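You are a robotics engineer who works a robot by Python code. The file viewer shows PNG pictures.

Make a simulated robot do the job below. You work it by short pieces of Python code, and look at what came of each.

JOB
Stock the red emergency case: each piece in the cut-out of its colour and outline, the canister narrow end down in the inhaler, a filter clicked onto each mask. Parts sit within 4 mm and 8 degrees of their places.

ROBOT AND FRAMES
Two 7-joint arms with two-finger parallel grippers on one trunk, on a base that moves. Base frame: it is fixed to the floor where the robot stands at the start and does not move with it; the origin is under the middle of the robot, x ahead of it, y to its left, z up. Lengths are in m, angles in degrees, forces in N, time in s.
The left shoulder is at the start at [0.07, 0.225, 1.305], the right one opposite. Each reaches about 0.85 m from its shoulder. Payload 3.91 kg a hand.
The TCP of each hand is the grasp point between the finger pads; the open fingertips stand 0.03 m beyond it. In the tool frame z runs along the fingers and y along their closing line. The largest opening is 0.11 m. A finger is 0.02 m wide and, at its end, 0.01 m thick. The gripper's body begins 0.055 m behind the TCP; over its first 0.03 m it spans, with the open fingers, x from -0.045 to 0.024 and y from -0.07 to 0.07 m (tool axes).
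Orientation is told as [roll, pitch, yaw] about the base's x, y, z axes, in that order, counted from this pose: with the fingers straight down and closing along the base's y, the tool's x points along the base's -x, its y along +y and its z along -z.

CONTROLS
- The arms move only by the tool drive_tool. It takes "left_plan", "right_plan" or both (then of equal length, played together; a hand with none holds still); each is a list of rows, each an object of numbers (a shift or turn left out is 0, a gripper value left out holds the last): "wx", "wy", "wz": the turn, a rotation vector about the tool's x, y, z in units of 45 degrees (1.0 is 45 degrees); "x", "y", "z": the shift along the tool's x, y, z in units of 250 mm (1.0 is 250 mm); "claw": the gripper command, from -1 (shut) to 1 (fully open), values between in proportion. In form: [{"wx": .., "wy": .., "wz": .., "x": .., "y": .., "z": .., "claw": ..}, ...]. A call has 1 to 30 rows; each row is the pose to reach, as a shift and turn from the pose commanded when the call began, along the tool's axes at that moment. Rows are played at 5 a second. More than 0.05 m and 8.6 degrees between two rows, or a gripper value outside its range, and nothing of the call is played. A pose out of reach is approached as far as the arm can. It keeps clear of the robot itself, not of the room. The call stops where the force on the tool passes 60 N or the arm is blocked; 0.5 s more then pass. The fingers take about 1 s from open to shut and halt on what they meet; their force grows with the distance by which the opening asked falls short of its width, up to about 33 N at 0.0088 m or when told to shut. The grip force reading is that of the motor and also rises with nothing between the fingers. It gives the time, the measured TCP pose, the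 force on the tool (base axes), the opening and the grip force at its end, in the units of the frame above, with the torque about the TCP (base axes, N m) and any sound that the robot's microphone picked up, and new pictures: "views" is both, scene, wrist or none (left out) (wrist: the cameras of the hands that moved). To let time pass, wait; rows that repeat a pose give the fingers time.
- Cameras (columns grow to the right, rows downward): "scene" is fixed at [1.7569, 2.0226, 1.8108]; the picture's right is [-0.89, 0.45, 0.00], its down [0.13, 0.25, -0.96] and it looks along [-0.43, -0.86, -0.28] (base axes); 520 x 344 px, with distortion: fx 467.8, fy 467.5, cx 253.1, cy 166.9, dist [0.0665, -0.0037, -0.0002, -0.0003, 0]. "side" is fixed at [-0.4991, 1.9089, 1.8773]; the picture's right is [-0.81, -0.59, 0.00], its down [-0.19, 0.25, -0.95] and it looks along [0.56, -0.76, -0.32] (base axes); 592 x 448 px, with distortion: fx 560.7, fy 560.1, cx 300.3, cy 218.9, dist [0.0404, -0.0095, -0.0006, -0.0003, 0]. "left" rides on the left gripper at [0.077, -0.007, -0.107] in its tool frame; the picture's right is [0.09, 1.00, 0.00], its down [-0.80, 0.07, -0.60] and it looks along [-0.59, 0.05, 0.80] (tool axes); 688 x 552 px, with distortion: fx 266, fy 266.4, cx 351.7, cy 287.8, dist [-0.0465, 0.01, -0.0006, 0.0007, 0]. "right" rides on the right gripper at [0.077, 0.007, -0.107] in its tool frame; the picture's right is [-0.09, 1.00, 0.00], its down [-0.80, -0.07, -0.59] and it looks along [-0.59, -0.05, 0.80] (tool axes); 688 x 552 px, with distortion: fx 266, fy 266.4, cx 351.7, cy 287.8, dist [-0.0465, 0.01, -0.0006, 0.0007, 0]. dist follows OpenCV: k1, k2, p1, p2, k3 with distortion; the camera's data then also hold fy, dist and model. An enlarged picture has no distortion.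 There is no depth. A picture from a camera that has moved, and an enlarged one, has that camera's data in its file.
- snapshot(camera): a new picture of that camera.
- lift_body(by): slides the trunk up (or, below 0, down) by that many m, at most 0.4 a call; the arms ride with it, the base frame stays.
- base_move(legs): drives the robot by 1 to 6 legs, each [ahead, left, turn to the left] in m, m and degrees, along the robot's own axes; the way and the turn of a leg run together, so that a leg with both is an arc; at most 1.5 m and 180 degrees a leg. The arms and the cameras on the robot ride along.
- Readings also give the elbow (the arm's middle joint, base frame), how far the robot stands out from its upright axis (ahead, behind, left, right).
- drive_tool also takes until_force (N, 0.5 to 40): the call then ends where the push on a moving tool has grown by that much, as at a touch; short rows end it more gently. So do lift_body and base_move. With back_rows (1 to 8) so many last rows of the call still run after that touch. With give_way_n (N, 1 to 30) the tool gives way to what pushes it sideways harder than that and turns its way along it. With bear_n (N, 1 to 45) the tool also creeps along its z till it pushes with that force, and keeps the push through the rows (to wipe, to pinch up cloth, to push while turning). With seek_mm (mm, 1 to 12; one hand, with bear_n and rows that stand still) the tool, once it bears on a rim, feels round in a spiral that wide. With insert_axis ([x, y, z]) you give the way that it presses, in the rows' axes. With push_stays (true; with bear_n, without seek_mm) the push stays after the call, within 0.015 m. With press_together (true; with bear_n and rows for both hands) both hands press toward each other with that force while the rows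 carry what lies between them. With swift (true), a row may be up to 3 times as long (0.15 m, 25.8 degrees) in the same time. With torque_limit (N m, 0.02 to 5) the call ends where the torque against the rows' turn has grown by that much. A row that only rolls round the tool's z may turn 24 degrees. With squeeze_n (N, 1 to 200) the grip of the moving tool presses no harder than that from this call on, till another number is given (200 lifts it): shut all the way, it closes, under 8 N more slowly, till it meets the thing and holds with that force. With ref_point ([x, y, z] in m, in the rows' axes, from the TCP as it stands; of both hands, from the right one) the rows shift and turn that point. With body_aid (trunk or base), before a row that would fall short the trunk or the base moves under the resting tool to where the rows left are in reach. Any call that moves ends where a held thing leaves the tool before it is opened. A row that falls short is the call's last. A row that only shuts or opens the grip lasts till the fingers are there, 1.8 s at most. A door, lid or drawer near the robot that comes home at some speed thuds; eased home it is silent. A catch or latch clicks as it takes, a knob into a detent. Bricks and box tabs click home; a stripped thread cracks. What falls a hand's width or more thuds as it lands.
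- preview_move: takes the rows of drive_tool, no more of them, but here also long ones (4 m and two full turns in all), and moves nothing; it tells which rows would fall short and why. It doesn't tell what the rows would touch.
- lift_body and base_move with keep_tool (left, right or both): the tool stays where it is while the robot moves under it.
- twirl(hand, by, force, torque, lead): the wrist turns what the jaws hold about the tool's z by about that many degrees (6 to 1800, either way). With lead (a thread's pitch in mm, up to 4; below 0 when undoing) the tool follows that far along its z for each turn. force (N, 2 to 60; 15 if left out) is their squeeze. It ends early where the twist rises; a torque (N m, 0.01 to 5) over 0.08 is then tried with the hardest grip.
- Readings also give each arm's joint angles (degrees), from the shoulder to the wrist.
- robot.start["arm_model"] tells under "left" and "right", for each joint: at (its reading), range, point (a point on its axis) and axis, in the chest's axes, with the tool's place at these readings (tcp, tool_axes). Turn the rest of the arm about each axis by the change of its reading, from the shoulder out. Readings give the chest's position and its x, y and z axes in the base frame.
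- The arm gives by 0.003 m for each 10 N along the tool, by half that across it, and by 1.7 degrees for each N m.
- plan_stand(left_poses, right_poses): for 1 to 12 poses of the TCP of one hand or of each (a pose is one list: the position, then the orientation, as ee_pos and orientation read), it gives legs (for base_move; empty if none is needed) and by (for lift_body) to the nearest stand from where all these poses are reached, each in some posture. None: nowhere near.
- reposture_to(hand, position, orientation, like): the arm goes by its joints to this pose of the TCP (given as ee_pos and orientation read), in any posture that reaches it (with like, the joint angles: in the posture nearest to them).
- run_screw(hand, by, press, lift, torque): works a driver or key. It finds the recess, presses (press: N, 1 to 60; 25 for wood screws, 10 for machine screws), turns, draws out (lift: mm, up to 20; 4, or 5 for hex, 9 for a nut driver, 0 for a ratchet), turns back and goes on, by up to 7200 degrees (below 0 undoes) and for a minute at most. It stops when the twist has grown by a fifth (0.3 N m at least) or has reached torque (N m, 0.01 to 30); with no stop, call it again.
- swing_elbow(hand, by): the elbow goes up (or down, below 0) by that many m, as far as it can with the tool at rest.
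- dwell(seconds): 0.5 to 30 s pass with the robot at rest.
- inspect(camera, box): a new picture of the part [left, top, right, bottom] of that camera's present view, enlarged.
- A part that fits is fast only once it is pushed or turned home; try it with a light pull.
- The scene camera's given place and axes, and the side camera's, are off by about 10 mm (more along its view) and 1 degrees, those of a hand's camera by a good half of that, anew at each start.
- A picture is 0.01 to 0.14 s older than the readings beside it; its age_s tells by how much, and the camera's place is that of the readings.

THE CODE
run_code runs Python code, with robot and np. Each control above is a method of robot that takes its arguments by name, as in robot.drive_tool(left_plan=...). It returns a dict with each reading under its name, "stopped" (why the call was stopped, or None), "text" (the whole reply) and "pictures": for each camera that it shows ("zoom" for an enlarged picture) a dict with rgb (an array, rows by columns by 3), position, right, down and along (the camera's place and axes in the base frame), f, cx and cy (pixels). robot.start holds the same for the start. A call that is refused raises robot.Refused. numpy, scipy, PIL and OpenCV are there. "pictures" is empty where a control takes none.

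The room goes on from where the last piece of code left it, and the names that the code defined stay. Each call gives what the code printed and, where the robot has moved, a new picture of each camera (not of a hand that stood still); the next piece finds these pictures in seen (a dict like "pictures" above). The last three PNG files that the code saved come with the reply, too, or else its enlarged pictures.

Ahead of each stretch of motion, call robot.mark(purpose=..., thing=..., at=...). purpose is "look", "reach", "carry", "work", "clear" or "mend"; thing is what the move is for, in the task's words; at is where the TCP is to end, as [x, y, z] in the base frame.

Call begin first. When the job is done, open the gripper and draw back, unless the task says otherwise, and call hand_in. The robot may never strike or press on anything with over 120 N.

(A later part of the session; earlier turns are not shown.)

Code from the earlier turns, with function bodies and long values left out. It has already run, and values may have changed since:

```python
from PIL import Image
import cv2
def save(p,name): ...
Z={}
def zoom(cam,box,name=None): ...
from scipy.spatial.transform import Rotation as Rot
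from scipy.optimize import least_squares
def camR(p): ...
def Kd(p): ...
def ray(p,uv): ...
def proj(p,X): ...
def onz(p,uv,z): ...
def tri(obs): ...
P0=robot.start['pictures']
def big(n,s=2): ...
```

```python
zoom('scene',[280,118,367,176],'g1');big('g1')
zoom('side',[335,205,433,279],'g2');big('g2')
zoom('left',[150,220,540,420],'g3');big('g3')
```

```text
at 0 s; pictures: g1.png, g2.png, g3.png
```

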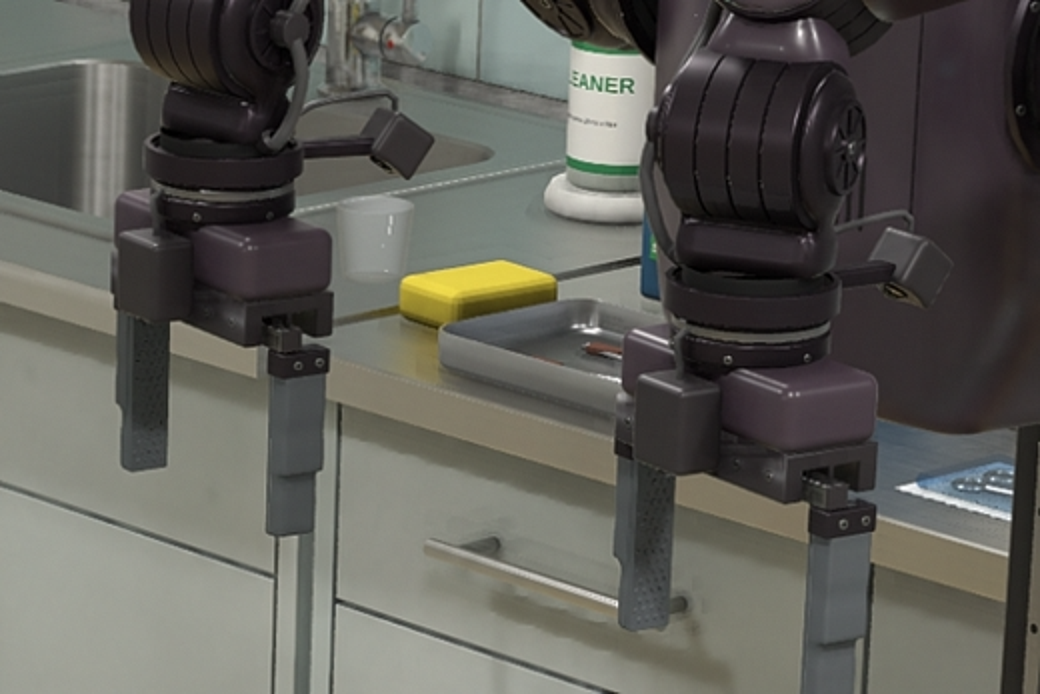

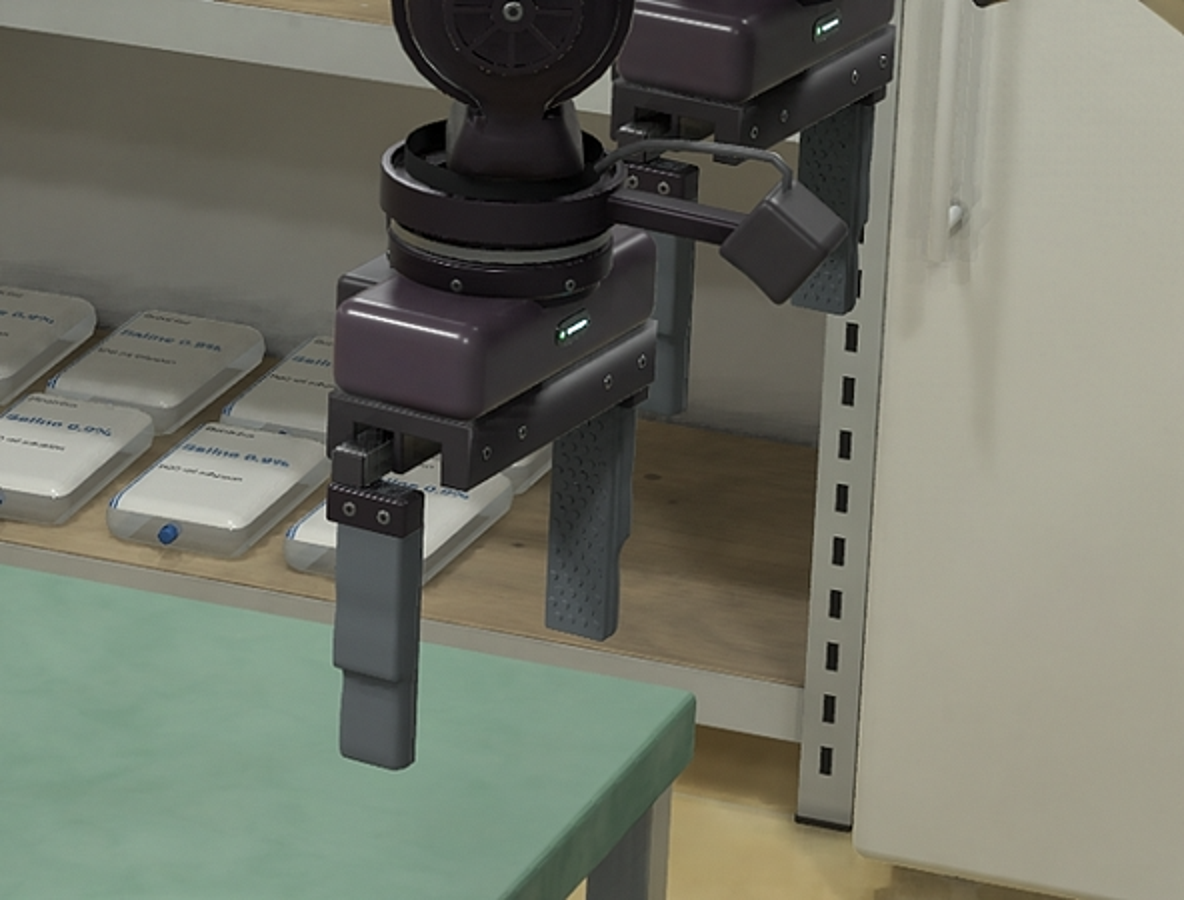

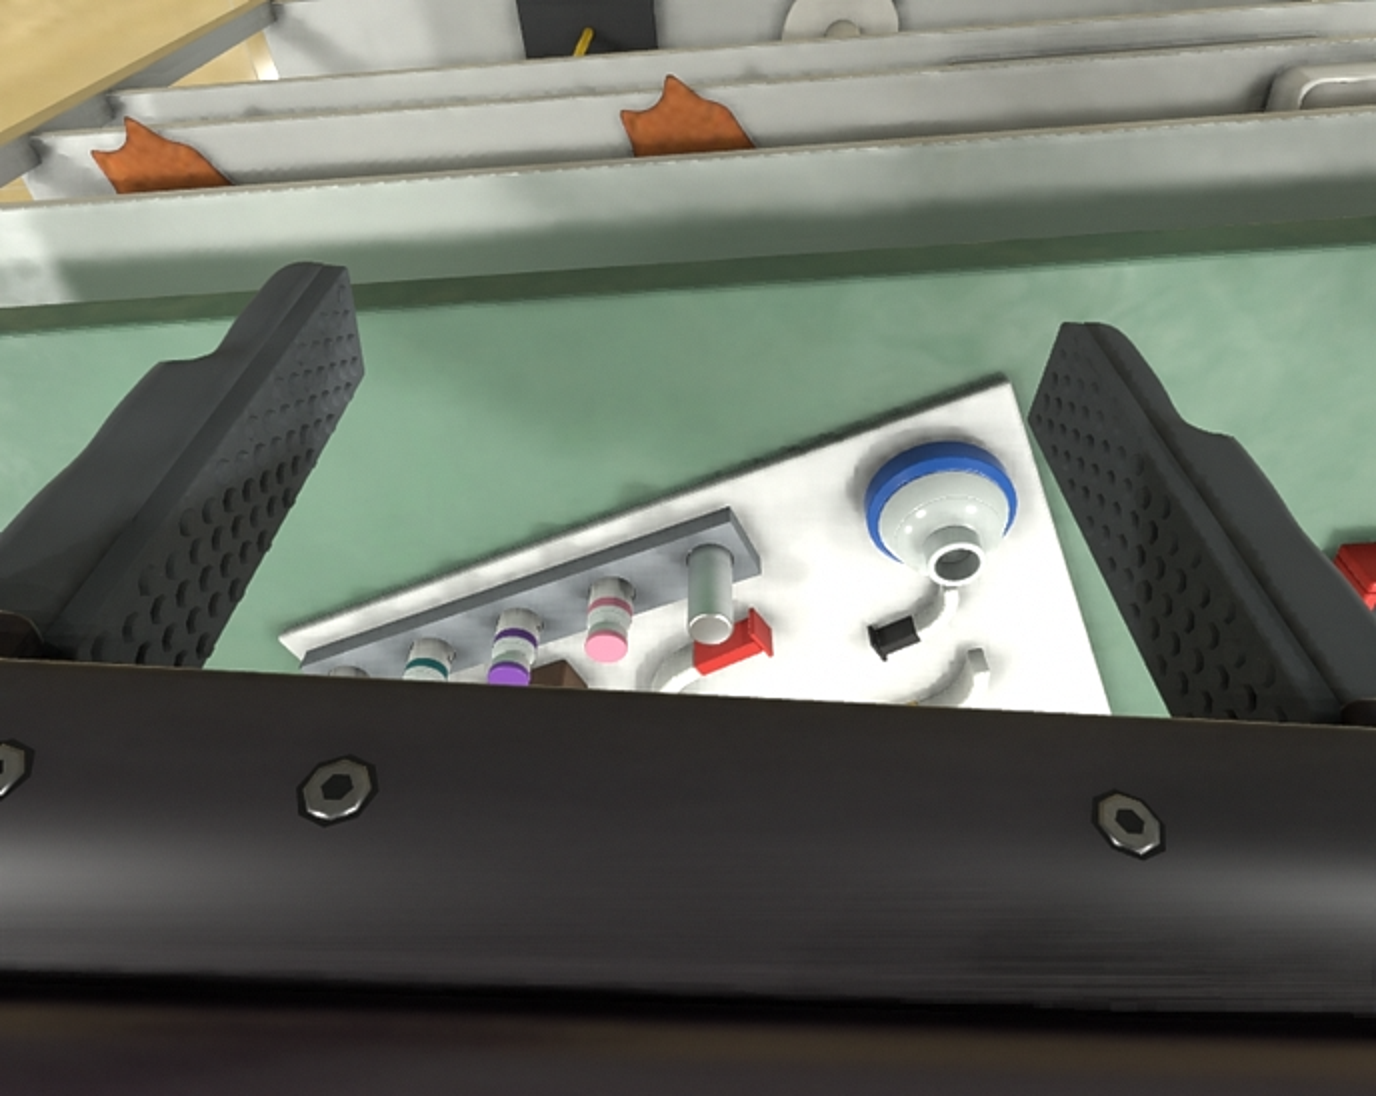

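```python
R0=np.diag([-1.,1,-1])
def toolR(ori): return Rot.from_euler('xyz',ori,degrees=True).as_matrix()@R0
def pose(r,h='left'): return np.array(r[h+'_ee_pos'],float),toolR(r[h+'_orientation'])
CAM={n:'side' for n in ('c1','c2','c3','p1','p2','g2')}
CAM.update({n:'scene' for n in ('p3','p4','c4','c5','g1','s_case','s_a','s_b')})
CAM.update({'g3':'left','l_a':'left','l_b':'left','r_a':'right'})
OBS=[]
def add(img,d,s=2):
    for k,uv in d.items(): OBS.append((img,k,(np.array(uv,float)+0.5)/s-0.5))
def rect(n,**k): return {n+'_'+a:b for a,b in k.items()}
add('c1',{**rect('brown',fl=(280,126),nl=(371,150),nh=(91,352)),**rect('green',fl=(552,219),nl=(687,256),fh=(382,347),nh=(518,388)),
 **rect('orange',fl=(778,268),nl=(959,318),fh=(552,449),nh=(738,505)),**rect('black',fl=(354,384),nl=(464,416),fh=(213,491),nh=(322,524)),
 **rect('red',fl=(540,478),nl=(713,530),fh=(311,663),nh=(488,720)),**rect('blue',fl=(176,528),nl=(275,557),fh=(48,624),nh=(148,657)),
 'h_purple':(444,201),'h_green':(353,267),'h_pink':(259,337),'h_teal':(161,409)})
add('c2',{**rect('inh',fl=(381,101),nl=(479,131),fh=(254,193),nh=(353,226)),**rect('yellow',fl=(630,346),nl=(795,399),fh=(398,533),nh=(567,592))})
add('c3',{**rect('grey',fl=(756,105),nl=(840,130),fh=(501,284),nh=(584,312)),'brown_fh':(792,85),'h_bluemask':(412,463),'h_pinkmask':(691,557)})
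add('c4',{**rect('orange',nl=(682,116),fl=(556,168),nh=(931,241),fh=(805,298)),**rect('green',nl=(513,198),fl=(412,240),nh=(695,295),fh=(594,340)),
 **rect('brown',nl=(235,295),fl=(158,326),nh=(525,465),fh=(448,499)),**rect('black',nl=(731,324),fl=(649,361),nh=(881,405),fh=(799,444)),
 **rect('red',nl=(964,258),fl=(848,310)),**rect('blue',nl=(921,434),fl=(851,467),fh=(989,543)),**rect('inh',nl=(780,484),fl=(705,520),nh=(912,558),fh=(837,597)),
 **rect('grey',nl=(544,489),fl=(476,520),nh=(807,642),fh=(739,676)),'h_purple':(347,277),'h_green':(443,331),'h_pink':(543,388),'h_teal':(646,447)})
add('c5',{**rect('red',nh=(487,58),fh=(371,116)),'blue_nh':(330,181),**rect('yellow',nl=(538,90),fl=(431,143),nh=(790,216),fh=(684,275)),'h_bluemask':(303,427),'h_pinkmask':(510,317)})
add('p1',dict(pinkmask=(283,111),bluemask=(843,569),filterA=(497,144),filterB=(132,435),inh=(530,220),vgreen=(996,133),vteal=(981,197),vpurple=(965,264),vpink=(948,334),can=(930,385)))
add('p3',dict(pinkmask=(247,273),filterA=(350,228),filterB=(792,452),inh=(628,213),vgreen=(570,59),vteal=(685,86),vpurple=(803,114),vpink=(925,143)))
add('p4',dict(bluemask=(824,177),filterB=(314,380),inh=(149,143),can=(571,83)))
add('g3',dict(bluemask=(955,564),can=(711,628),vpink=(607,647)))
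add('r_a',dict(bluemask=(562,214),can=(312,309),filterB=(393,504)),1)
add('l_b',{**rect('red',nh=(571,183),fl=(299,268),fh=(501,258),nl=(355,193)),**rect('orange',nh=(326,196),fh=(269,277)),**rect('black',nl=(237,314),nh=(352,309),fh=(322,346)),
 **rect('blue',nl=(386,309),nh=(487,305),fh=(451,341),fl=(354,346)),**rect('inh',nl=(320,372),nh=(412,368),fh=(383,400),fl=(292,404)),**rect('yellow',nl=(612,182),fl=(545,253))},1)
FIX=[]  # img, world point, uv, sigma(m)
def fix(img,r,h,pt,uv,s=2,sig=0.001):
    p,R=pose(r,h); FIX.append((img,p+R@np.array(pt),(np.array(uv,float)+0.5)/s-0.5,sig))
S=robot.start
fix('g3',S,'left',(0.01,-0.055,0.03),(346,267),sig=0.0007);fix('g3',S,'left',(-0.01,-0.055,0.03),(364,373),sig=0.0007)
fix('g3',S,'left',(0.01,0.055,0.03),(1062,323),sig=0.0007);fix('g3',S,'left',(-0.01,0.055,0.03),(1029,415),sig=0.0007)
fix('g1',S,'right',(0,-0.055,0.03),(149,469));fix('g1',S,'right',(0,0.065,0.03),(295,534));fix('g1',S,'left',(0,-0.055,0.03),(650,629))
fix('g2',S,'left',(0,0.065,0.03),(371,765));fix('g2',S,'left',(0,-0.055,0.03),(575,635));fix('g2',S,'right',(0,-0.055,0.03),(818,308))
CORR={c:np.zeros(6) for c in ('scene','side','left','right')}
def corr(p,cam,c=None):
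    c=CORR[cam] if c is None else c
    R=camR(p); R2=R@Rot.from_rotvec(c[3:]).as_matrix()
    q=dict(p); q['position']=np.array(p['position'])+R@c[:3]; q['right'],q['down'],q['along']=R2.T
    return q
def C(n): return corr(Z[n],CAM[n])
def nrm(p,uv):
    K,d=Kd(p); n=cv2.undistortPointsIter(np.array(uv,float).reshape(-1,1,2),K,d,None,None,(3,50,1e-9)).reshape(2)
    v=np.array([n[0],n[1],1.]); return v/np.linalg.norm(v)
PT={}
def BA(verbose=True):
    global CORR
    cams=list(CORR); names=sorted({k for _,k,_ in OBS if sum(1 for o in OBS if o[1]==k)>1})
    obs=[o for o in OBS if o[1] in names]
    X0=np.array([tri([(C(i),uv) for i,k,uv in obs if k==n])[0] for n in names])
    allo=[(i,uv) for i,k,uv in obs]+[(i,uv) for i,_,uv,_ in FIX]
    V=np.array([nrm(Z[i],uv) for i,uv in allo]); RR=np.array([camR(Z[i]) for i,_ in allo]); PP=np.array([Z[i]['position'] for i,_ in allo])
    ci=np.array([cams.index(CAM[i]) for i,_ in allo]); pi=np.array([names.index(k) for _,k,_ in obs])
    XF=np.array([f[1] for f in FIX]); sg=np.array([0.0005 if CAM[i] in('scene','side') else 0.0007 for i,_,_ in obs]+[f[3] for f in FIX])
    foam=[j for j,n in enumerate(names) if '_' in n and not n.startswith('x')]
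    def geo(x):
        c=x[:24].reshape(4,6); X=x[25:].reshape(-1,3)
        dR=Rot.from_rotvec(c[:,3:]).as_matrix()
        o=PP+np.einsum('nij,nj->ni',RR,c[ci,:3]); v=np.einsum('nij,njk,nk->ni',RR,dR[ci],V)
        W=np.vstack([X[pi],XF])-o
        return c,X,W-v*np.sum(W*v,1,keepdims=True)
    def f(x):
        c,X,e=geo(x)
        pr=c/np.array([[.01]*3+[.015]*3]*2+[[.004]*3+[.008]*3]*2)
        return np.concatenate([(e/sg[:,None]).ravel(),pr.ravel(),(X[foam,2]-x[24])/0.0003])
    x=np.concatenate([np.concatenate([CORR[c] for c in cams]),[0.91],X0.ravel()])
    s=least_squares(f,x,x_scale=0.001,loss='soft_l1',f_scale=2)
    c,X,e=geo(s.x)
    for j,cm in enumerate(cams): CORR[cm]=c[j].copy()
    PT.update({n:X[j] for j,n in enumerate(names)}); PT['zfoam']=s.x[24]
    if verbose:
        for cm in cams: print(cm,CORR[cm][:3]*1000,np.degrees(CORR[cm][3:]))
        en=np.linalg.norm(e,axis=1)*1000
        print('zfoam',s.x[24],'rms',np.sqrt(np.mean(en**2)))
        print('big',[(obs[j][0],obs[j][1],round(en[j],1)) for j in range(len(obs)) if en[j]>1.0])
        print('fix',[(FIX[j][0],(e[len(obs)+j]*1000).round(1).tolist()) for j in range(len(FIX))])
BA()
for n in sorted(PT): print(n,PT[n])
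```

```text
scene [-6.3705  4.1805  5.3408] [-0.7226  0.3975  0.4405]
side [-1.3998 -0.2792  1.3969] [ 0.0283 -0.0482  0.0889]
left [ 0.9504 -5.7199 10.6378] [-0.1639  0.4285  0.3573]
right [4.0403 2.6615 6.1742] [ 0.3392 -0.1215  0.0471]
zfoam 0.9032544208957541 rms 0.3842156550969678
big [('l_b', 'black_fh', np.float64(2.2))]
fix [('g3', [-0.4, 0.5, -0.4]), ('g3', [0.3, 0.6, -0.0]), ('g3', [-0.7, -0.3, -0.5]), ('g3', [0.9, -0.8, 0.2]), ('g1', [-0.0, -0.1, 0.3]), ('g1', [0.1, -0.0, -0.1]), ('g1', [-0.5, -0.2, 1.4]), ('g2', [0.4, 0.2, -0.0]), ('g2', [0.6, 0.2, 0.3]), ('g2', [-0.4, 0.2, -1.0])]
black_fh [0.736  0.8494 0.9032]
black_fl [0.746  0.7885 0.9032]
black_nh [0.7005 0.8436 0.9034]
black_nl [0.7093 0.783  0.9034]
blue_fh [0.7231 0.9185 0.9032]
blue_fl [0.7314 0.867  0.9032]
blue_nh [0.6912 0.9133 0.9033]
blue_nl [0.6996 0.8617 0.9031]
bluemask [0.5841 0.4099 0.938 ]
brown_fh [0.849  0.8248 0.9033]
brown_fl [0.8695 0.6992 0.9033]
brown_nh [0.817  0.8197 0.9032]
brown_nl [0.837  0.694  0.9033]
can [0.6285 0.3019 0.9454]
filterA [0.8856 0.2009 0.928 ]
filterB [0.8337 0.4524 0.928 ]
green_fh [0.7536 0.7705 0.9033]
green_fl [0.7662 0.6913 0.9032]
green_nh [0.7081 0.7634 0.9033]
green_nl [0.7203 0.6839 0.9032]
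grey_fh [0.832  0.9392 0.9033]
grey_fl [0.8486 0.8381 0.9033]
grey_nh [0.804  0.9348 0.9033]
grey_nl [0.8201 0.8333 0.9032]
h_bluemask [0.7838 1.0062 0.9032]
h_green [0.7922 0.7441 0.9033]
h_pink [0.7853 0.7866 0.9033]
h_pinkmask [0.695  0.9921 0.9033]
h_purple [0.799  0.7018 0.9032]
h_teal [0.7787 0.8289 0.9033]
inh [0.8065 0.2816 0.9487]
inh_fh [0.7807 0.9201 0.9033]
inh_fl [0.7887 0.8697 0.9033]
inh_nh [0.7485 0.9146 0.9032]
inh_nl [0.7563 0.8643 0.9033]
orange_fh [0.6783 0.7809 0.9034]
orange_fl [0.695  0.6736 0.9032]
orange_nh [0.6188 0.7713 0.9033]
orange_nl [0.6353 0.6643 0.9033]
pinkmask [0.9489 0.242  0.9385]
red_fh [0.6551 0.891  0.9033]
red_fl [0.6708 0.7929 0.9032]
red_nh [0.6006 0.8822 0.9033]
red_nl [0.616  0.7841 0.9031]
vgreen [0.7376 0.1067 0.9372]
vpink [0.6554 0.2533 0.9376]
vpurple [0.6829 0.2041 0.9374]
vteal [0.7102 0.1554 0.9373]
yellow_fh [0.6355 0.9993 0.9033]
yellow_fl [0.6494 0.9107 0.9032]
yellow_nh [0.5852 0.9912 0.9033]
yellow_nl [0.599  0.9026 0.9031]
zfoam 0.9032544208957541
at 0 s; pictures: none, as the robot has not moved
```

```python
RECTS=['orange','red','yellow','green','black','blue','inh','brown','grey']
def caseframe():
    global TH,U,Vv,CUT
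    d=sum((PT[n+'_fh']-PT[n+'_fl'])+(PT[n+'_nh']-PT[n+'_nl']) for n in RECTS)
    TH=np.degrees(np.arctan2(-d[0],d[1])); U=np.array([np.cos(np.radians(TH)),np.sin(np.radians(TH)),0]); Vv=np.array([-U[1],U[0],0])
    CUT={}
    for n in RECTS:
        c=np.array([PT[n+'_'+a] for a in ('nl','nh','fl','fh')]); u=c@U; v=c@Vv
        CUT[n]=dict(c=c.mean(0),du=(u[2]+u[3]-u[0]-u[1])/2,dv=(v[1]+v[3]-v[0]-v[2])/2)
        print(n,'uv',round(u.mean(),4),round(v.mean(),4),'size',round(CUT[n]['du']*1000,1),round(CUT[n]['dv']*1000,1))
    print('TH',TH)
caseframe()
def T2(i,uv,s=2): return (C(i),(np.array(uv,float)+0.5)/s-0.5)
print('floor orange fl',tri([T2('c1',(778,298)),T2('c1',(778,298))][:1]+[(dict(position=PT['orange_fl']+[0,0,1],right=np.array([1.,0,0]),down=np.array([0,-1.,0]),along=np.array([0,0,-1.]),f=100,cx=0,cy=0),(0,0))]))
print('sheet corners',tri([T2('p2',(92,742)),T2('p4',(581,642))]),tri([T2('p1',(989,810)),T2('p4',(991,286)),T2('g3',(1006,381))]),tri([T2('p1',(163,188)),T2('p3',(74,425))]))
print('case rim',tri([T2('c1',(1097,290)),T2('c4',(699,50))]))
print('rack',tri([T2('p1',(863,541)),T2('p4',(590,216))]),tri([T2('p1',(988,546)),T2('p4',(638,186))]))
def ortho(p,c,w,h,z,th=0,res=0.0002):
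    # picture: right = +v, down = +u (as the hand camera sees it); returns image and pixel->world function
    a=np.radians(th); eu=np.array([np.cos(a),np.sin(a),0]); ev=np.array([-eu[1],eu[0],0])
    W=int(w/res);H=int(h/res); jj,ii=np.meshgrid(np.arange(W),np.arange(H))
    c=np.array([c[0],c[1],z]); X=c+((jj-W/2)*res)[...,None]*ev+((ii-H/2)*res)[...,None]*eu
    Xc=(X-p['position'])@camR(p); x=Xc[...,0]/Xc[...,2]; y=Xc[...,1]/Xc[...,2]; K,d=Kd(p); r2=x*x+y*y
    k=1+d[0]*r2+d[1]*r2*r2; xd=x*k+2*d[2]*x*y+d[3]*(r2+2*x*x); yd=y*k+d[2]*(r2+2*y*y)+2*d[3]*x*y
    im=cv2.remap(p['rgb'],(K[0,0]*xd+K[0,2]).astype('f4'),(K[1,1]*yd+K[1,2]).astype('f4'),cv2.INTER_CUBIC)
    return im,(lambda j,i: c+(j-W/2)*res*ev+(i-H/2)*res*eu)
cc=0.82*U+0.73*Vv
zf=PT['zfoam']-0.010
im1,f1=ortho(C('c1'),cc,0.42,0.32,zf,TH,0.0003)
im2,_=ortho(C('c4'),cc,0.42,0.32,zf,TH,0.0003)
save(im1,'o1.png');save(im2,'o2.png')
```

```text
orange uv 0.7618 0.6109 size 60.3 108.4
red uv 0.7588 0.7278 size 55.4 99.3
yellow uv 0.7585 0.8427 size 51.0 89.7
green uv 0.8418 0.603 size 46.2 80.3
black uv 0.8417 0.693 size 36.5 61.5
blue uv 0.8418 0.7679 size 32.3 52.2
inh uv 0.8987 0.761 size 32.8 51.0
brown uv 0.9515 0.6182 size 32.7 127.3
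grey uv 0.9546 0.7462 size 28.7 102.6
TH 8.999856975398208
floor orange fl (array([0.6951, 0.6737, 0.8936]), [0.0001, 0.0001])
sheet corners (array([0.8125, 0.595 , 0.8872]), [0.0004, 0.0004]) (array([0.5174, 0.4284, 0.886 ]), [0.0003, 0.0009, 0.0007]) (array([1.0169, 0.2309, 0.8868]), [0.0008, 0.0008])
case rim (array([0.6073, 0.6377, 0.9093]), [0.0001, 0.0001])
rack (array([0.6354, 0.3284, 0.8999]), [0.0005, 0.0005]) (array([0.6007, 0.3092, 0.8993]), [0.0008, 0.0008])
at 0 s; pictures: o1.png, o2.png
```

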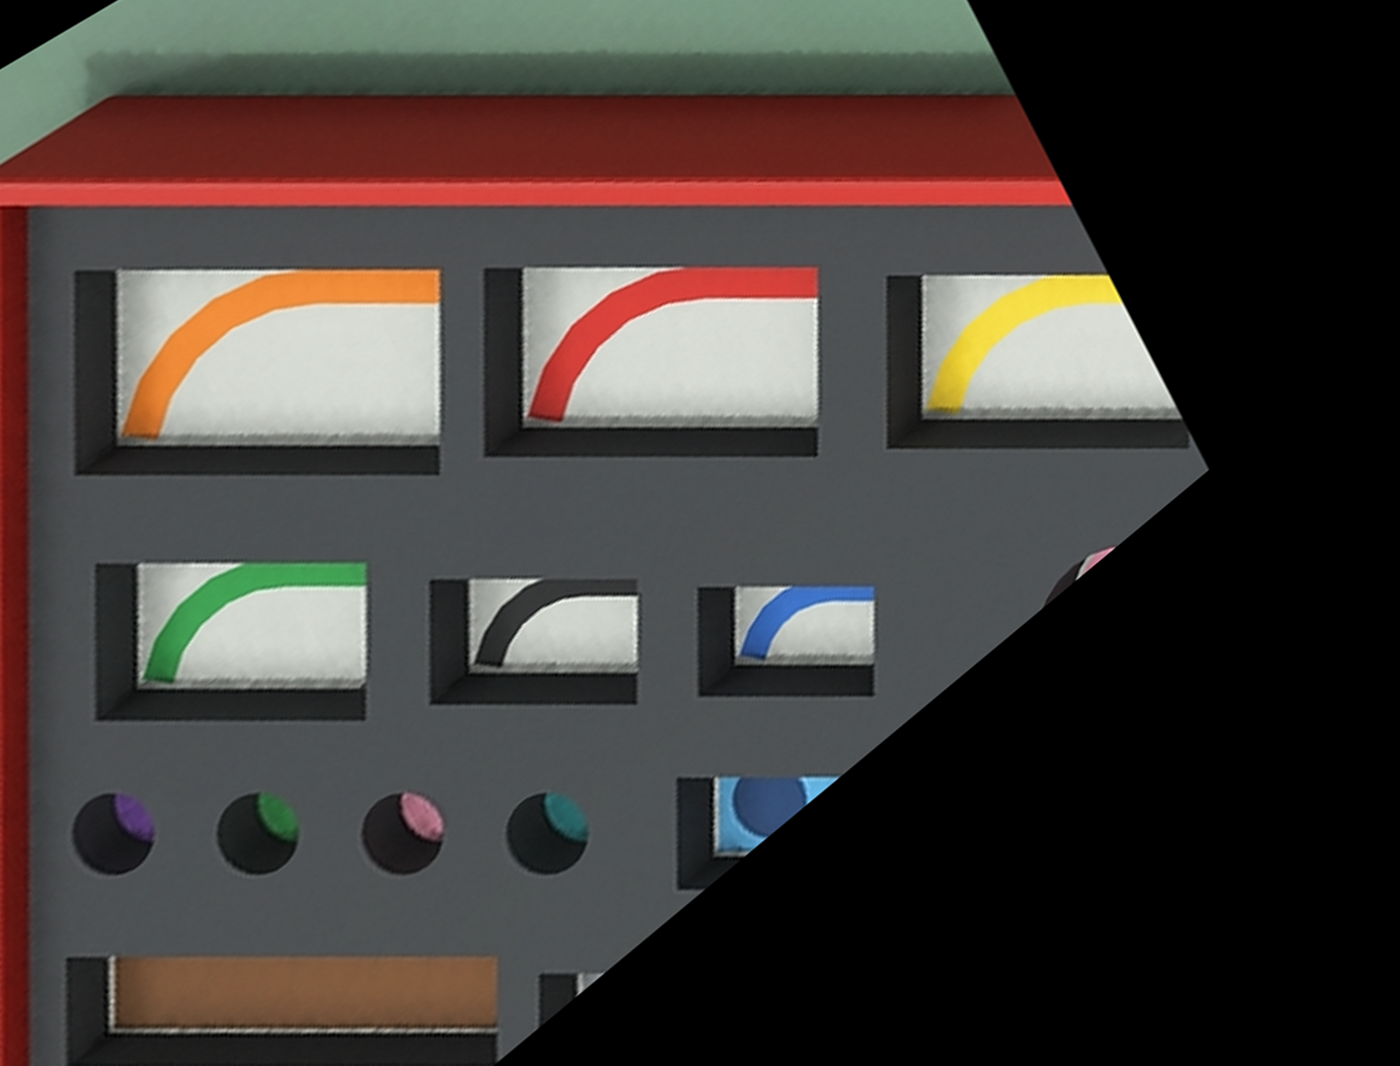

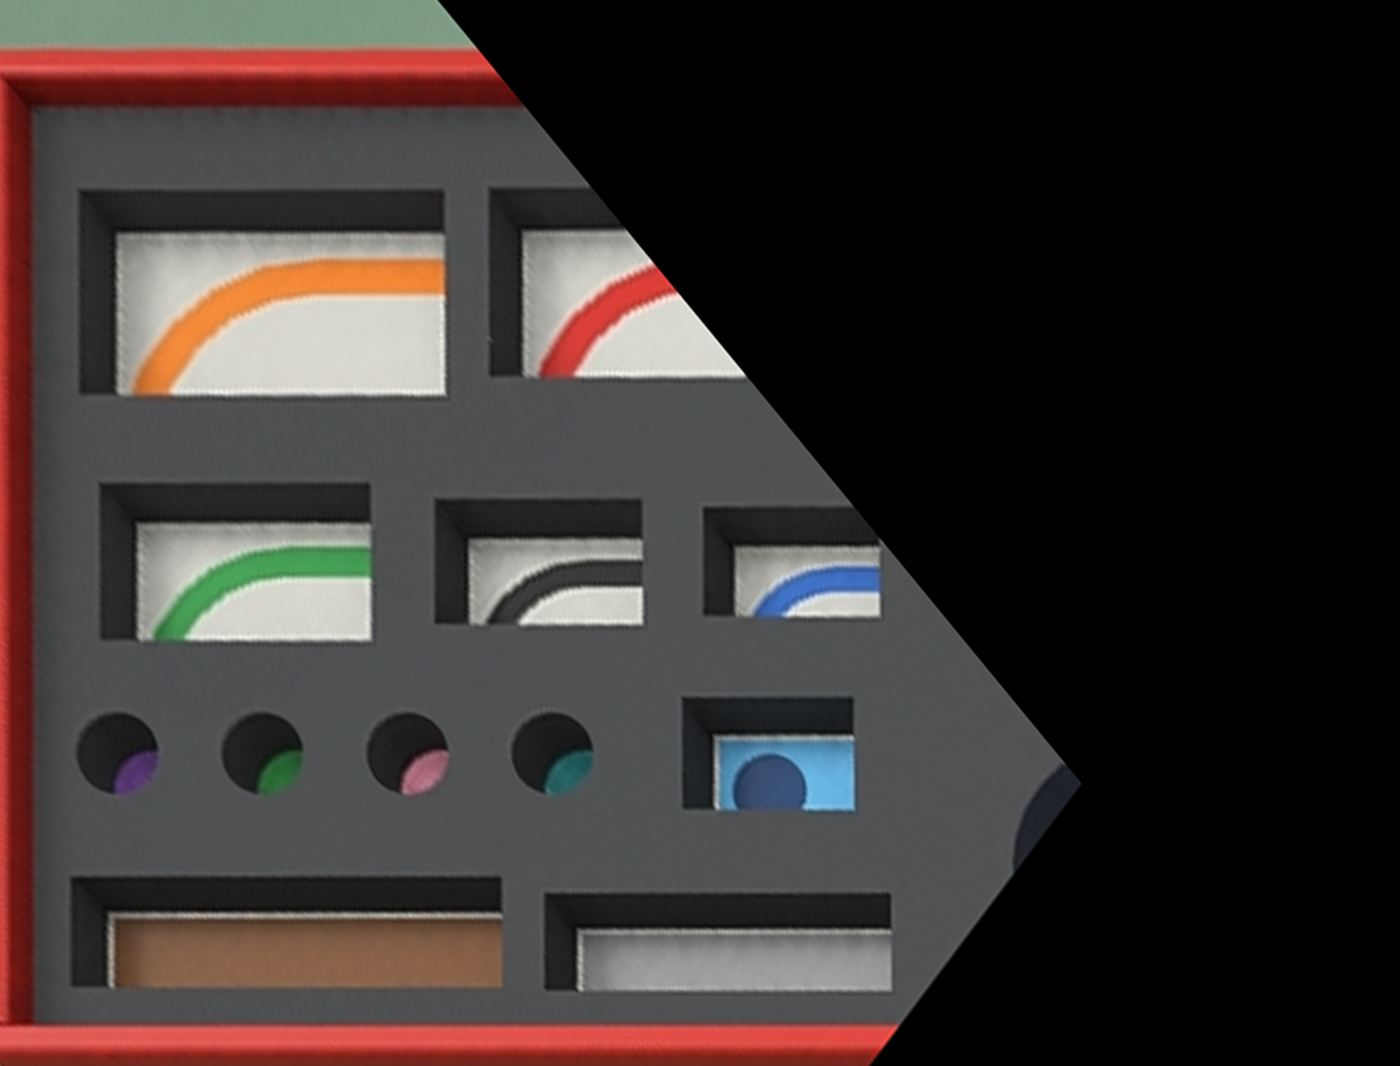

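```python
def tt(*a): 
    X,e=tri([T2(i,uv) for i,uv in a]); return X.round(4),e
print('orange fl top',tt(('p1',(149,295)),('p3',(411,426))),tt(('p1',(216,296)),('p3',(445,407))))
print('orange fl bot',tt(('p1',(216,353)),('p3',(445,460))))
print('orange bb end',tt(('p1',(139,352)),('p3',(525,448))),tt(('p1',(172,354)),('p3',(538,441))))
print('orange tip',tt(('p1',(261,425)),('p3',(729,441))))
print('red fl',tt(('p1',(700,486)),('p4',(493,230))),tt(('p1',(768,486)),('p4',(513,218))),tt(('p1',(701,541)),('p4',(493,282))))
print('red bb',tt(('p1',(720,431)),('p4',(397,212))),tt(('p1',(750,431)),('p4',(411,205))))
print('yellow fl',tt(('p1',(349,499)),('p4',(391,358))),tt(('p1',(413,501)),('p4',(418,341))))
print('yellow bb',tt(('p1',(346,553)),('p4',(489,376))),tt(('p1',(376,555)),('p4',(499,368))))
print('green fl',tt(('p1',(30,557)),('p4',(384,491))),tt(('p1',(91,559)),('p4',(411,474))))
print('green bb',tt(('p1',(24,607)),('p4',(475,510))),tt(('p1',(51,609)),('p4',(486,503))))
print('black fl',tt(('p1',(561,569)),('p4',(566,317))),tt(('p1',(616,569)),('p4',(582,301))))
print('blue fl',tt(('p1',(366,315)),('p3',(493,369))),tt(('p1',(412,316)),('p3',(518,359))),tt(('p1',(366,346)),('p3',(493,400))))
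print('brown',tt(('p1',(745,326)),('p3',(711,238))),tt(('p1',(833,328)),('p3',(745,215))),tt(('p1',(788,178)),('p3',(450,168))),tt(('p1',(871,180)),('p3',(488,148))))
print('grey',tt(('p1',(638,184)),('p3',(381,224))),tt(('p1',(710,186)),('p3',(416,206))))
print('inh',tt(('p1',(453,376)),('p3',(656,359))),tt(('p1',(531,388)),('p3',(709,340))))
def diam(i,w,X): 
    p=C(i); return round(w/2/p['f']*((X-p['position'])@p['along'])*1000,1)
for n,w in dict(pinkmask=(77,152),bluemask=(89,236),filterA=(45,107),filterB=(50,118,62),inh=(90,70),vgreen=(60,),vpink=(63,),can=(68,)).items():
    print(n,[diam('p1',a,PT[n]) for a in w])
print('vial',diam('p3',56,PT['vpink']),'holes',diam('c1',91,PT['h_teal']),diam('c3',308,PT['h_bluemask']),diam('c3',237,PT['h_pinkmask']))
```

```text
orange fl top (array([0.9277, 0.3379, 0.9099]), [0.0007, 0.0007]) (array([0.9081, 0.3263, 0.9094]), [0.0004, 0.0004])
orange fl bot (array([0.9085, 0.3267, 0.8882]), [0.0004, 0.0004])
orange bb end (array([0.8998, 0.3746, 0.9103]), [0.0007, 0.0007]) (array([0.8911, 0.3681, 0.9089]), [0.0002, 0.0002])
orange tip (array([0.8282, 0.397 , 0.9094]), [0.0022, 0.0022])
red fl (array([0.689 , 0.3428, 0.9102]), [0.0013, 0.0013]) (array([0.6722, 0.3297, 0.9081]), [0.0003, 0.0003]) (array([0.689 , 0.3429, 0.8896]), [0.0002, 0.0002])
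red bb (array([0.7095, 0.3051, 0.9081]), [0.0004, 0.0004]) (array([0.7007, 0.3008, 0.9082]), [0.0002, 0.0002])
yellow fl (array([0.7772, 0.4126, 0.9066]), [0.0003, 0.0003]) (array([0.7596, 0.4023, 0.9061]), [0.0005, 0.0005])
yellow bb (array([0.7536, 0.4424, 0.9067]), [0.0003, 0.0003]) (array([0.7459, 0.437 , 0.906 ]), [0.0002, 0.0002])
green fl (array([0.8335, 0.5013, 0.9057]), [0.0005, 0.0005]) (array([0.8169, 0.4917, 0.905 ]), [0.0004, 0.0004])
green bb (array([0.8124, 0.5273, 0.9052]), [0.0003, 0.0003]) (array([0.8053, 0.5229, 0.9045]), [0.0, 0.0])
black fl (array([0.6967, 0.4057, 0.9028]), [0.0, 0.0]) (array([0.6829, 0.3954, 0.9024]), [0.0003, 0.0003])
blue fl (array([0.8701, 0.2922, 0.9012]), [0.0008, 0.0008]) (array([0.856 , 0.2851, 0.9007]), [0.0005, 0.0005]) (array([0.8704, 0.2924, 0.8891]), [0.0003, 0.0003])
brown (array([0.7468, 0.2415, 0.9109]), [0.0001, 0.0001]) (array([0.7222, 0.2253, 0.9102]), [0.0007, 0.0007]) (array([0.8076, 0.134 , 0.9121]), [0.0006, 0.0006]) (array([0.7826, 0.1189, 0.9114]), [0.0003, 0.0003])
grey (array([0.853 , 0.1621, 0.9077]), [0.0004, 0.0004]) (array([0.8311, 0.1491, 0.9071]), [0.0005, 0.0005])
inh (array([0.8128, 0.3159, 0.903 ]), [0.0004, 0.0004]) (array([0.7857, 0.3085, 0.9026]), [0.0003, 0.0003])
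pinkmask [np.float64(27.1), np.float64(53.5)]
bluemask [np.float64(26.9), np.float64(71.4)]
filterA [np.float64(15.8), np.float64(37.6)]
filterB [np.float64(15.9), np.float64(37.6), np.float64(19.8)]
inh [np.float64(30.1), np.float64(23.4)]
vgreen [np.float64(21.0)]
vpink [np.float64(20.5)]
can [np.float64(21.6)]
vial 22.4 holes 24.8 77.6 58.3
at 0 s; pictures: none, as the robot has not moved
```

```python
AH=dict(orange=0.9095,red=0.9081,yellow=0.9064,green=0.9050,black=0.9026,blue=0.9010)
AC=dict(orange=(0.875,0.370),red=(0.722,0.300),yellow=(0.738,0.438),green=(0.798,0.522),black=(0.670,0.420),blue=(0.885,0.272))
rows=[]
for cam in (0,1):
    row=[]
    for n in AH:
        src='p1' if cam==0 else ('p3' if n in('orange','blue','red') else 'p4')
        im,_=ortho(C(src),AC[n],0.13,0.09,AH[n],30,0.00028); row.append(im)
    rows.append(np.hstack(row[:3])); rows.append(np.hstack(row[3:]))
save(np.vstack([rows[0],rows[2],rows[1],rows[3]]),'aw.png')
```

```text
at 0 s; pictures: aw.png
```

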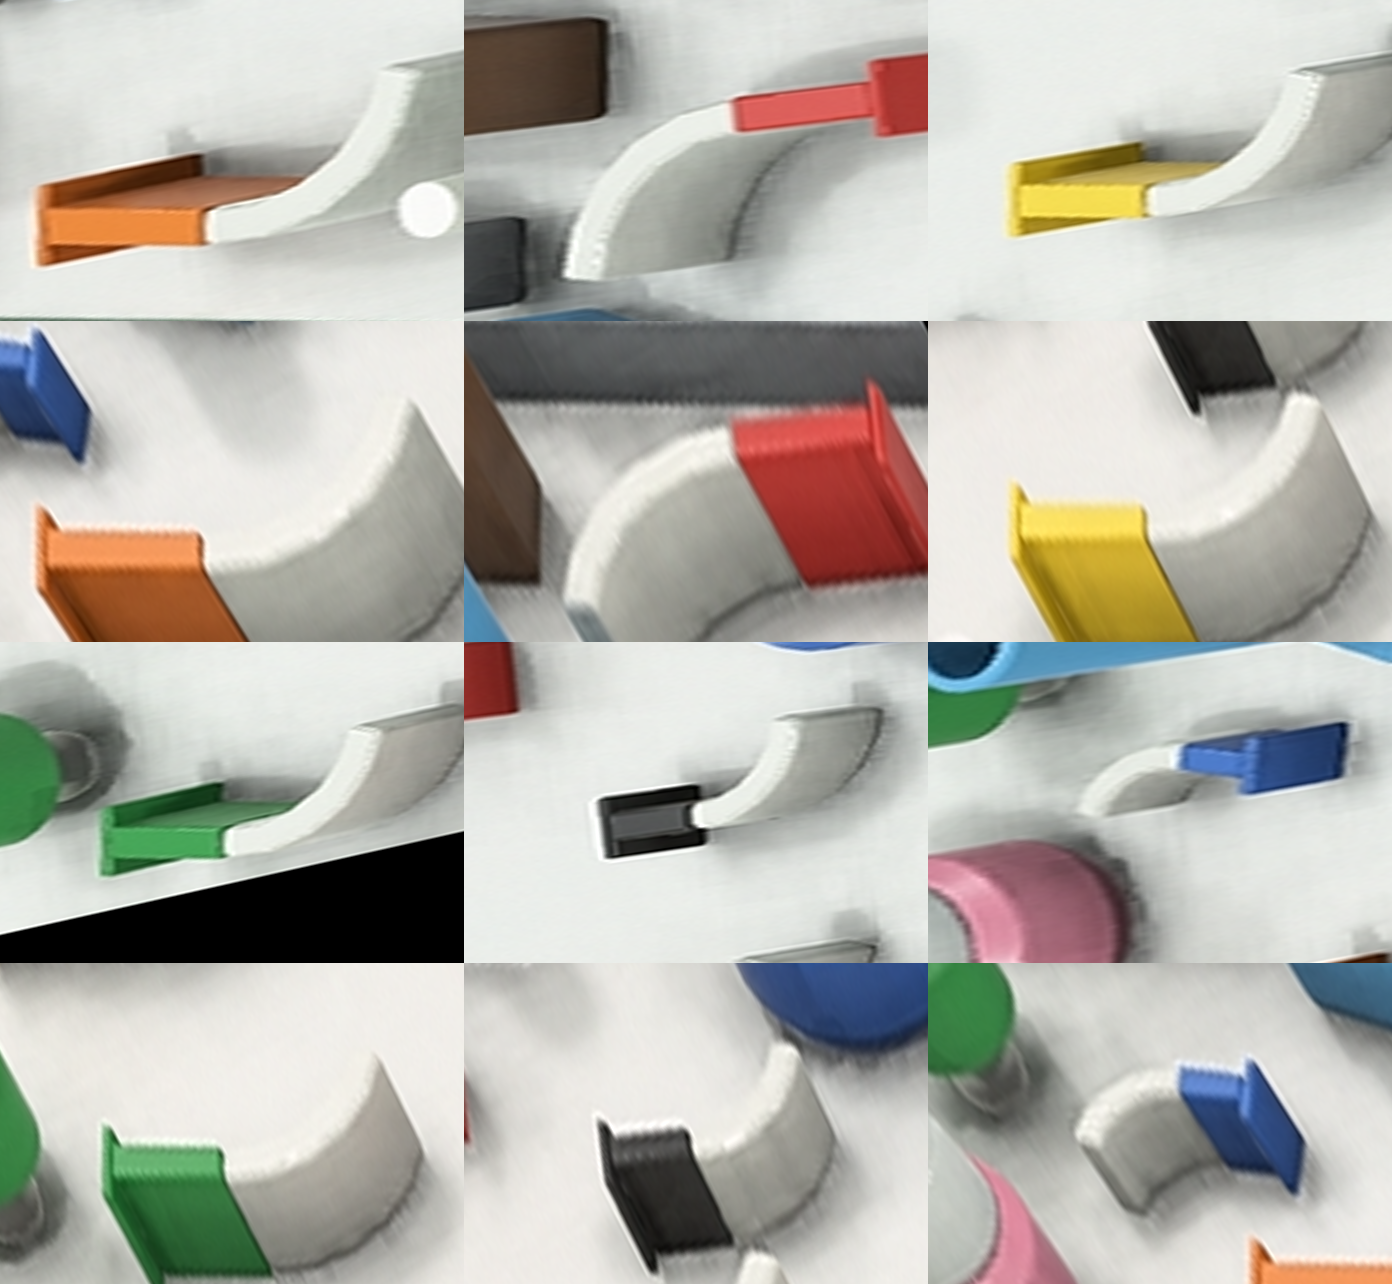

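```python
AM=robot.start['arm_model']
def fk(h,q,allp=False):
    m=AM[h]; R=np.eye(3); t=np.zeros(3); pts=[];axs=[]
    for i in range(7):
        a=np.array(m['axis'][i]);a=a/np.linalg.norm(a);p=np.array(m['point'][i])
        pts.append(R@p+t);axs.append(R@a)
        Ri=Rot.from_rotvec(a*np.radians(q[i]-m['at'][i])).as_matrix()
        t=R@(p-Ri@p)+t; R=R@Ri
    P=R@np.array(m['tcp'])+t; Rt=R@np.array(m['tool_axes']).T
    return (P,Rt,np.array(pts),np.array(axs)) if allp else (P,Rt)
def ik(h,P,R,q0,it=80):
    q=np.array(q0,float); rg=np.array(AM[h]['range']); lo=rg[:,0]+3;hi=rg[:,1]-3
    for k in range(it):
        p,r,pts,axs=fk(h,q,True)
        e=np.concatenate([P-p,0.3*Rot.from_matrix(R@r.T).as_rotvec()])
        if np.linalg.norm(e)<2e-4: break
        J=np.vstack([np.cross(axs,p-pts).T,0.3*axs.T])
        for _ in range(2):
            dq=np.degrees(J.T@np.linalg.solve(J@J.T+1e-4*np.eye(6),e))
            bad=((q<=lo)&(dq<0))|((q>=hi)&(dq>0))
            if not bad.any(): break
            J[:,bad]=0
        dq*=min(1,15/max(1e-9,abs(dq).max())); q=np.clip(q+dq,lo,hi)
    return q,np.linalg.norm(e)
def Rz(a): return Rot.from_euler('z',a,degrees=True).as_matrix()
def down(yaw): return Rz(yaw)@R0
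# max level reach with fingers down, versus chest height
for h,az in (('left',10),('left',60),('left',-10),('left',85)):
  for dz in (0,-0.1,-0.15,-0.2,-0.25):
    q=np.array(AM[h]['at']);best=None
    for r in np.arange(0.45,0.72,0.01):
        P=np.array([0.0654+r*np.cos(np.radians(az)),0.2232+r*np.sin(np.radians(az)),0.925-(1.3044+dz)])
        q2,e=ik(h,P,down(az-70),q)
        if e<1e-3: q=q2;best=r
    print(h,az,dz,best,q.round(0))
print(robot.plan_stand(left_poses=[[0.949,0.242,0.95,0,0,120],[0.7376,0.1067,0.935,0,0,120],[0.7838,1.0062,0.98,0,0,-81],[0.61,0.95,0.935,0,0,-81]])['text'])
print(robot.plan_stand(right_poses=[[0.949,0.242,0.95,0,0,120],[0.7376,0.1067,0.935,0,0,120],[0.7838,1.0062,0.98,0,0,-81],[0.61,0.95,0.935,0,0,-81]])['text'])
```

```text
left 10 0 None [-21. 127.  29. 129. -69.  28. 150.]
left 10 -0.1 0.49000000000000005 [-62. 144.  37.  83. -57.  27.  74.]
left 10 -0.15 0.51 [-62. 144.  45.  76. -69.  28.  66.]
left 10 -0.2 0.51 [-59. 144.  49.  74. -77.  30.  62.]
left 10 -0.25 0.49000000000000005 [-50. 144.  46.  79. -79.  35.  63.]
left 60 0 0.6300000000000001 [ 52.  56.  28.   6. -17. -75. -54.]
left 60 -0.1 0.6200000000000001 [-63. 121. -10.  40. -27.  61.  87.]
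left 60 -0.15 0.6400000000000001 [-63. 123. -17.  33. -18.  71.  95.]
left 60 -0.2 0.6500000000000001 [-63. 124. -20.  26. -16.  79.  96.]
left 60 -0.25 0.6500000000000001 [-63. 125. -21.  19. -23.  86.  90.]
left -10 0 None [-21. 127.  29. 129. -69.  28. 150.]
left -10 -0.1 None [-21. 127.  29. 129. -69.  28. 150.]
left -10 -0.15 None [-21. 127.  29. 129. -69.  28. 150.]
left -10 -0.2 None [-21. 127.  29. 129. -69.  28. 150.]
left -10 -0.25 None [-21. 127.  29. 129. -69.  28. 150.]
left 85 0 0.6300000000000001 [  28.   76. -112.    9.  -18.   68.   94.]
left 85 -0.1 0.6500000000000001 [-55.  96. -34.  21.  -3.  72. 108.]
left 85 -0.15 0.6600000000000001 [-63.  96. -27.  11.   1.  81. 111.]
left 85 -0.2 0.6600000000000001 [-41.  99. -48.  11.  -9.  86. 102.]
left 85 -0.25 0.6500000000000001 [-34. 104. -55.  12. -28.  89.  85.]
legs: None
by: None
legs: None
by: None
at 0 s; pictures: scene, side
```

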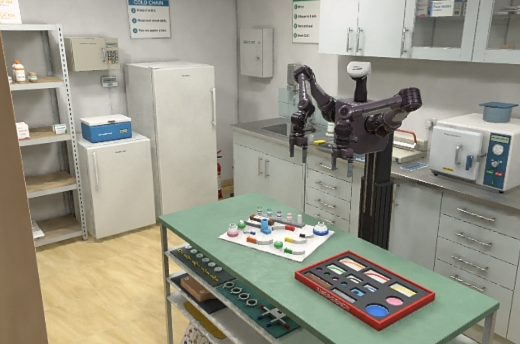

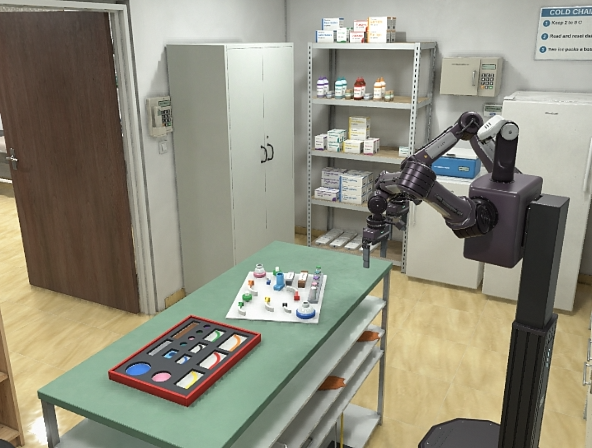

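```python
def uv(p): return np.array([p[0]*U[0]+p[1]*U[1],p[0]*Vv[0]+p[1]*Vv[1]])
def xy(u,v,z=0): return u*U+v*Vv+np.array([0,0,z])
L0=corr(P0['left'],'left')
print('edge',[uv(onz(L0,a,0.883)).round(3) for a in [(130,258),(300,247),(450,238),(600,231)]])
print('low shelf',[uv(onz(L0,a,0.15)).round(3) for a in [(228,163),(555,140)]])
def ik2(h,P,R,q0,it=60):
    q,e=ik(h,P,R,q0); rg=np.array(AM[h]['range']); mid=rg.mean(1); hw=(rg[:,1]-rg[:,0])/2
    for k in range(12):
        p,r,pts,axs=fk(h,q,True); J=np.vstack([np.cross(axs,p-pts).T,0.3*axs.T]); n=np.linalg.svd(J)[2][-1]
        g=((q-mid)/hw)**5/hw; g[6]=0; s=-np.sign(n@g)*min(4,abs(n@g)*3000)
        q2,e2=ik(h,P,R,q+s*n)
        if e2<=max(e,3e-4): q,e=q2,e2
    return q,e
TG=dict(pinkmask=(0.975,0.091,.94,120),filterA=(0.906,0.06,.93,120),orange=(0.952,0.21,.93,120),blue=(0.903,0.14,.925,120),grey=(0.832,0.07,.925,120),vgreen=(0.745,-0.01,.935,120),can=(0.668,0.2,.96,120),bluemask=(0.641,0.3135,.96,120),black=(0.74,0.30,.925,120),
 o_pl=(0.745,0.64,.935,279),y_pl=(0.745,0.865,.935,279),grey_pl=(0.9546,0.746,.935,99),pinkh=(0.8416,0.871,.97,150),blueh=(0.9316,0.871,.97,150))
for phi,bu,sv,dz in ((40,0.205,0.47,-0.1),(50,0.205,0.47,-0.1),(50,0.205,0.47,-0.03)):
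    a=np.radians(phi); bv=sv-(0.0704*np.sin(a)-0.2232*np.cos(a)); B=xy(bu,bv,1.3044+dz); Rb=Rz(phi+9)
    print('phi',phi,'dz',dz,'base',B)
    for n,(u,v,z,yaw) in TG.items():
        P=Rb.T@(xy(u,v,z)-B); q0=np.array([130,40,-120,70,-45,45,0.])
        q,e=ik2('right',P,Rb.T@down(yaw),q0)
        print('  ',n,q.round(0),round(e,4),'elbow z',round(fk('right',q,True)[2][3][2]+B[2],2))
```

```text
edge [array([ 0.519, -0.131]), array([0.521, 0.136]), array([0.521, 0.355]), array([0.524, 0.576])]
low shelf [array([ 0.522, -0.255]), array([0.522, 0.968])]
phi 40 dz -0.1 base [0.1093 0.6205 1.2044]
   pinkmask [  76.   70. -144.    5.  -49.   65.  -12.] 0.0618 elbow z 1.16
   filterA [-59. 103. -31.  26.   2.  71.  32.] 0.0001 elbow z 1.22
   orange [  92.   63. -144.   12.  -76.   51.  -26.] 0.0036 elbow z 1.19
   blue [-34. 109. -28.  46. -46.  52.  -1.] 0.0002 elbow z 1.27
   grey [ 13. 104. -62.  46. -61.  42. -23.] 0.0 elbow z 1.26
   vgreen [ 36. 112. -95.  51. -51.  48. -26.] 0.0002 elbow z 1.28
   can [ 46. 141. -82. 114. -57.  21.   1.] 0.0001 elbow z 1.36
   bluemask [ 167.   52. -144.  141.  -81.   40.   86.] 0.2868 elbow z 1.39
   black [ 37. 124. -67. 112. -58.  15.  18.] 0.0001 elbow z 1.33
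   o_pl [ 117.   60. -126.  108.  -75.    9.  -95.] 0.0001 elbow z 1.27
   y_pl [ 108.   15. -126.   69.  -66.   27.  -86.] 0.0001 elbow z 1.28
   grey_pl [  99.   18. -144.   31.  -64.   48.   62.] 0.0171 elbow z 1.24
   pinkh [ 105.    3. -145.   37.  -65.   51.   27.] 0.0001 elbow z 1.27
   blueh [ 103.    7. -144.   33.  -57.   53.   28.] 0.0658 elbow z 1.26
phi 50 dz -0.1 base [0.1149 0.5847 1.2044]
   pinkmask [-63.  96. -30.  17.  10.  76.  44.] 0.0132 elbow z 1.2
   filterA [ -0.  99. -77.  31. -33.  65.   1.] 0.0001 elbow z 1.23
   orange [-18. 107. -37.  48. -53.  47.   1.] 0.0 elbow z 1.27
   blue [ 20. 106. -69.  49. -59.  42. -12.] 0.0 elbow z 1.27
   grey [ 40. 115. -95.  57. -52.  42. -15.] 0.0001 elbow z 1.29
   vgreen [  53.  124. -111.   56.  -53.   44.  -27.] 0.0001 elbow z 1.29
   can [ 70. 144. -86. 109. -81.  13.  -4.] 0.0886 elbow z 1.28
   bluemask [ 167.   51. -144.  141.  -81.   44.   96.] 0.3151 elbow z 1.4
   black [ 45. 134. -81. 117. -55.  15.  19.] 0.0001 elbow z 1.34
   o_pl [ 117.   72. -124.  111.  -81.    5.  -93.] 0.0 elbow z 1.24
   y_pl [ 109.   26. -127.   73.  -68.   24.  -84.] 0.0 elbow z 1.28
   grey_pl [  97.   24. -144.   24.  -71.   49.   55.] 0.0002 elbow z 1.22
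   pinkh [ 106.   16. -138.   42.  -71.   42.   26.] 0.0002 elbow z 1.27
   blueh [  97.   11. -144.   19.  -69.   54.   16.] 0.0495 elbow z 1.23
phi 50 dz -0.03 base [0.1149 0.5847 1.2744]
   pinkmask [  23.   75. -110.    5.   -8.   79.   28.] 0.0539 elbow z 1.18
   filterA [  25.   88. -105.   21.  -25.   65.    6.] 0.0002 elbow z 1.24
   orange [  77.   81. -115.   24.  -71.   32.  -22.] 0.0002 elbow z 1.25
   blue [ 42.  96. -89.  41. -58.  37. -15.] 0.0002 elbow z 1.28
   grey [  56.  108. -112.   52.  -48.   39.  -14.] 0.0001 elbow z 1.31
   vgreen [  73.  119. -123.   48.  -56.   37.  -33.] 0.0 elbow z 1.3
   can [  28.  140. -102.  116.  -22.   19.   12.] 0.0002 elbow z 1.47
   bluemask [ 44. 142. -94. 134. -42.   4.  21.] 0.0001 elbow z 1.44
   black [ 55. 125. -95. 112. -52.   6.  17.] 0.0 elbow z 1.36
   o_pl [ 100.   72. -116.  107.  -73.   -2.  -95.] 0.0001 elbow z 1.28
   y_pl [  98.   26. -122.   68.  -66.   17.  -86.] 0.0001 elbow z 1.3
   grey_pl [  87.   23. -144.   19.  -62.   49.   61.] 0.0002 elbow z 1.25
   pinkh [  96.   16. -131.   37.  -69.   35.   24.] 0.0001 elbow z 1.29
   blueh [  95.   15. -144.   28.  -55.   49.   28.] 0.0484 elbow z 1.28
at 0 s; pictures: none, as the robot has not moved
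```

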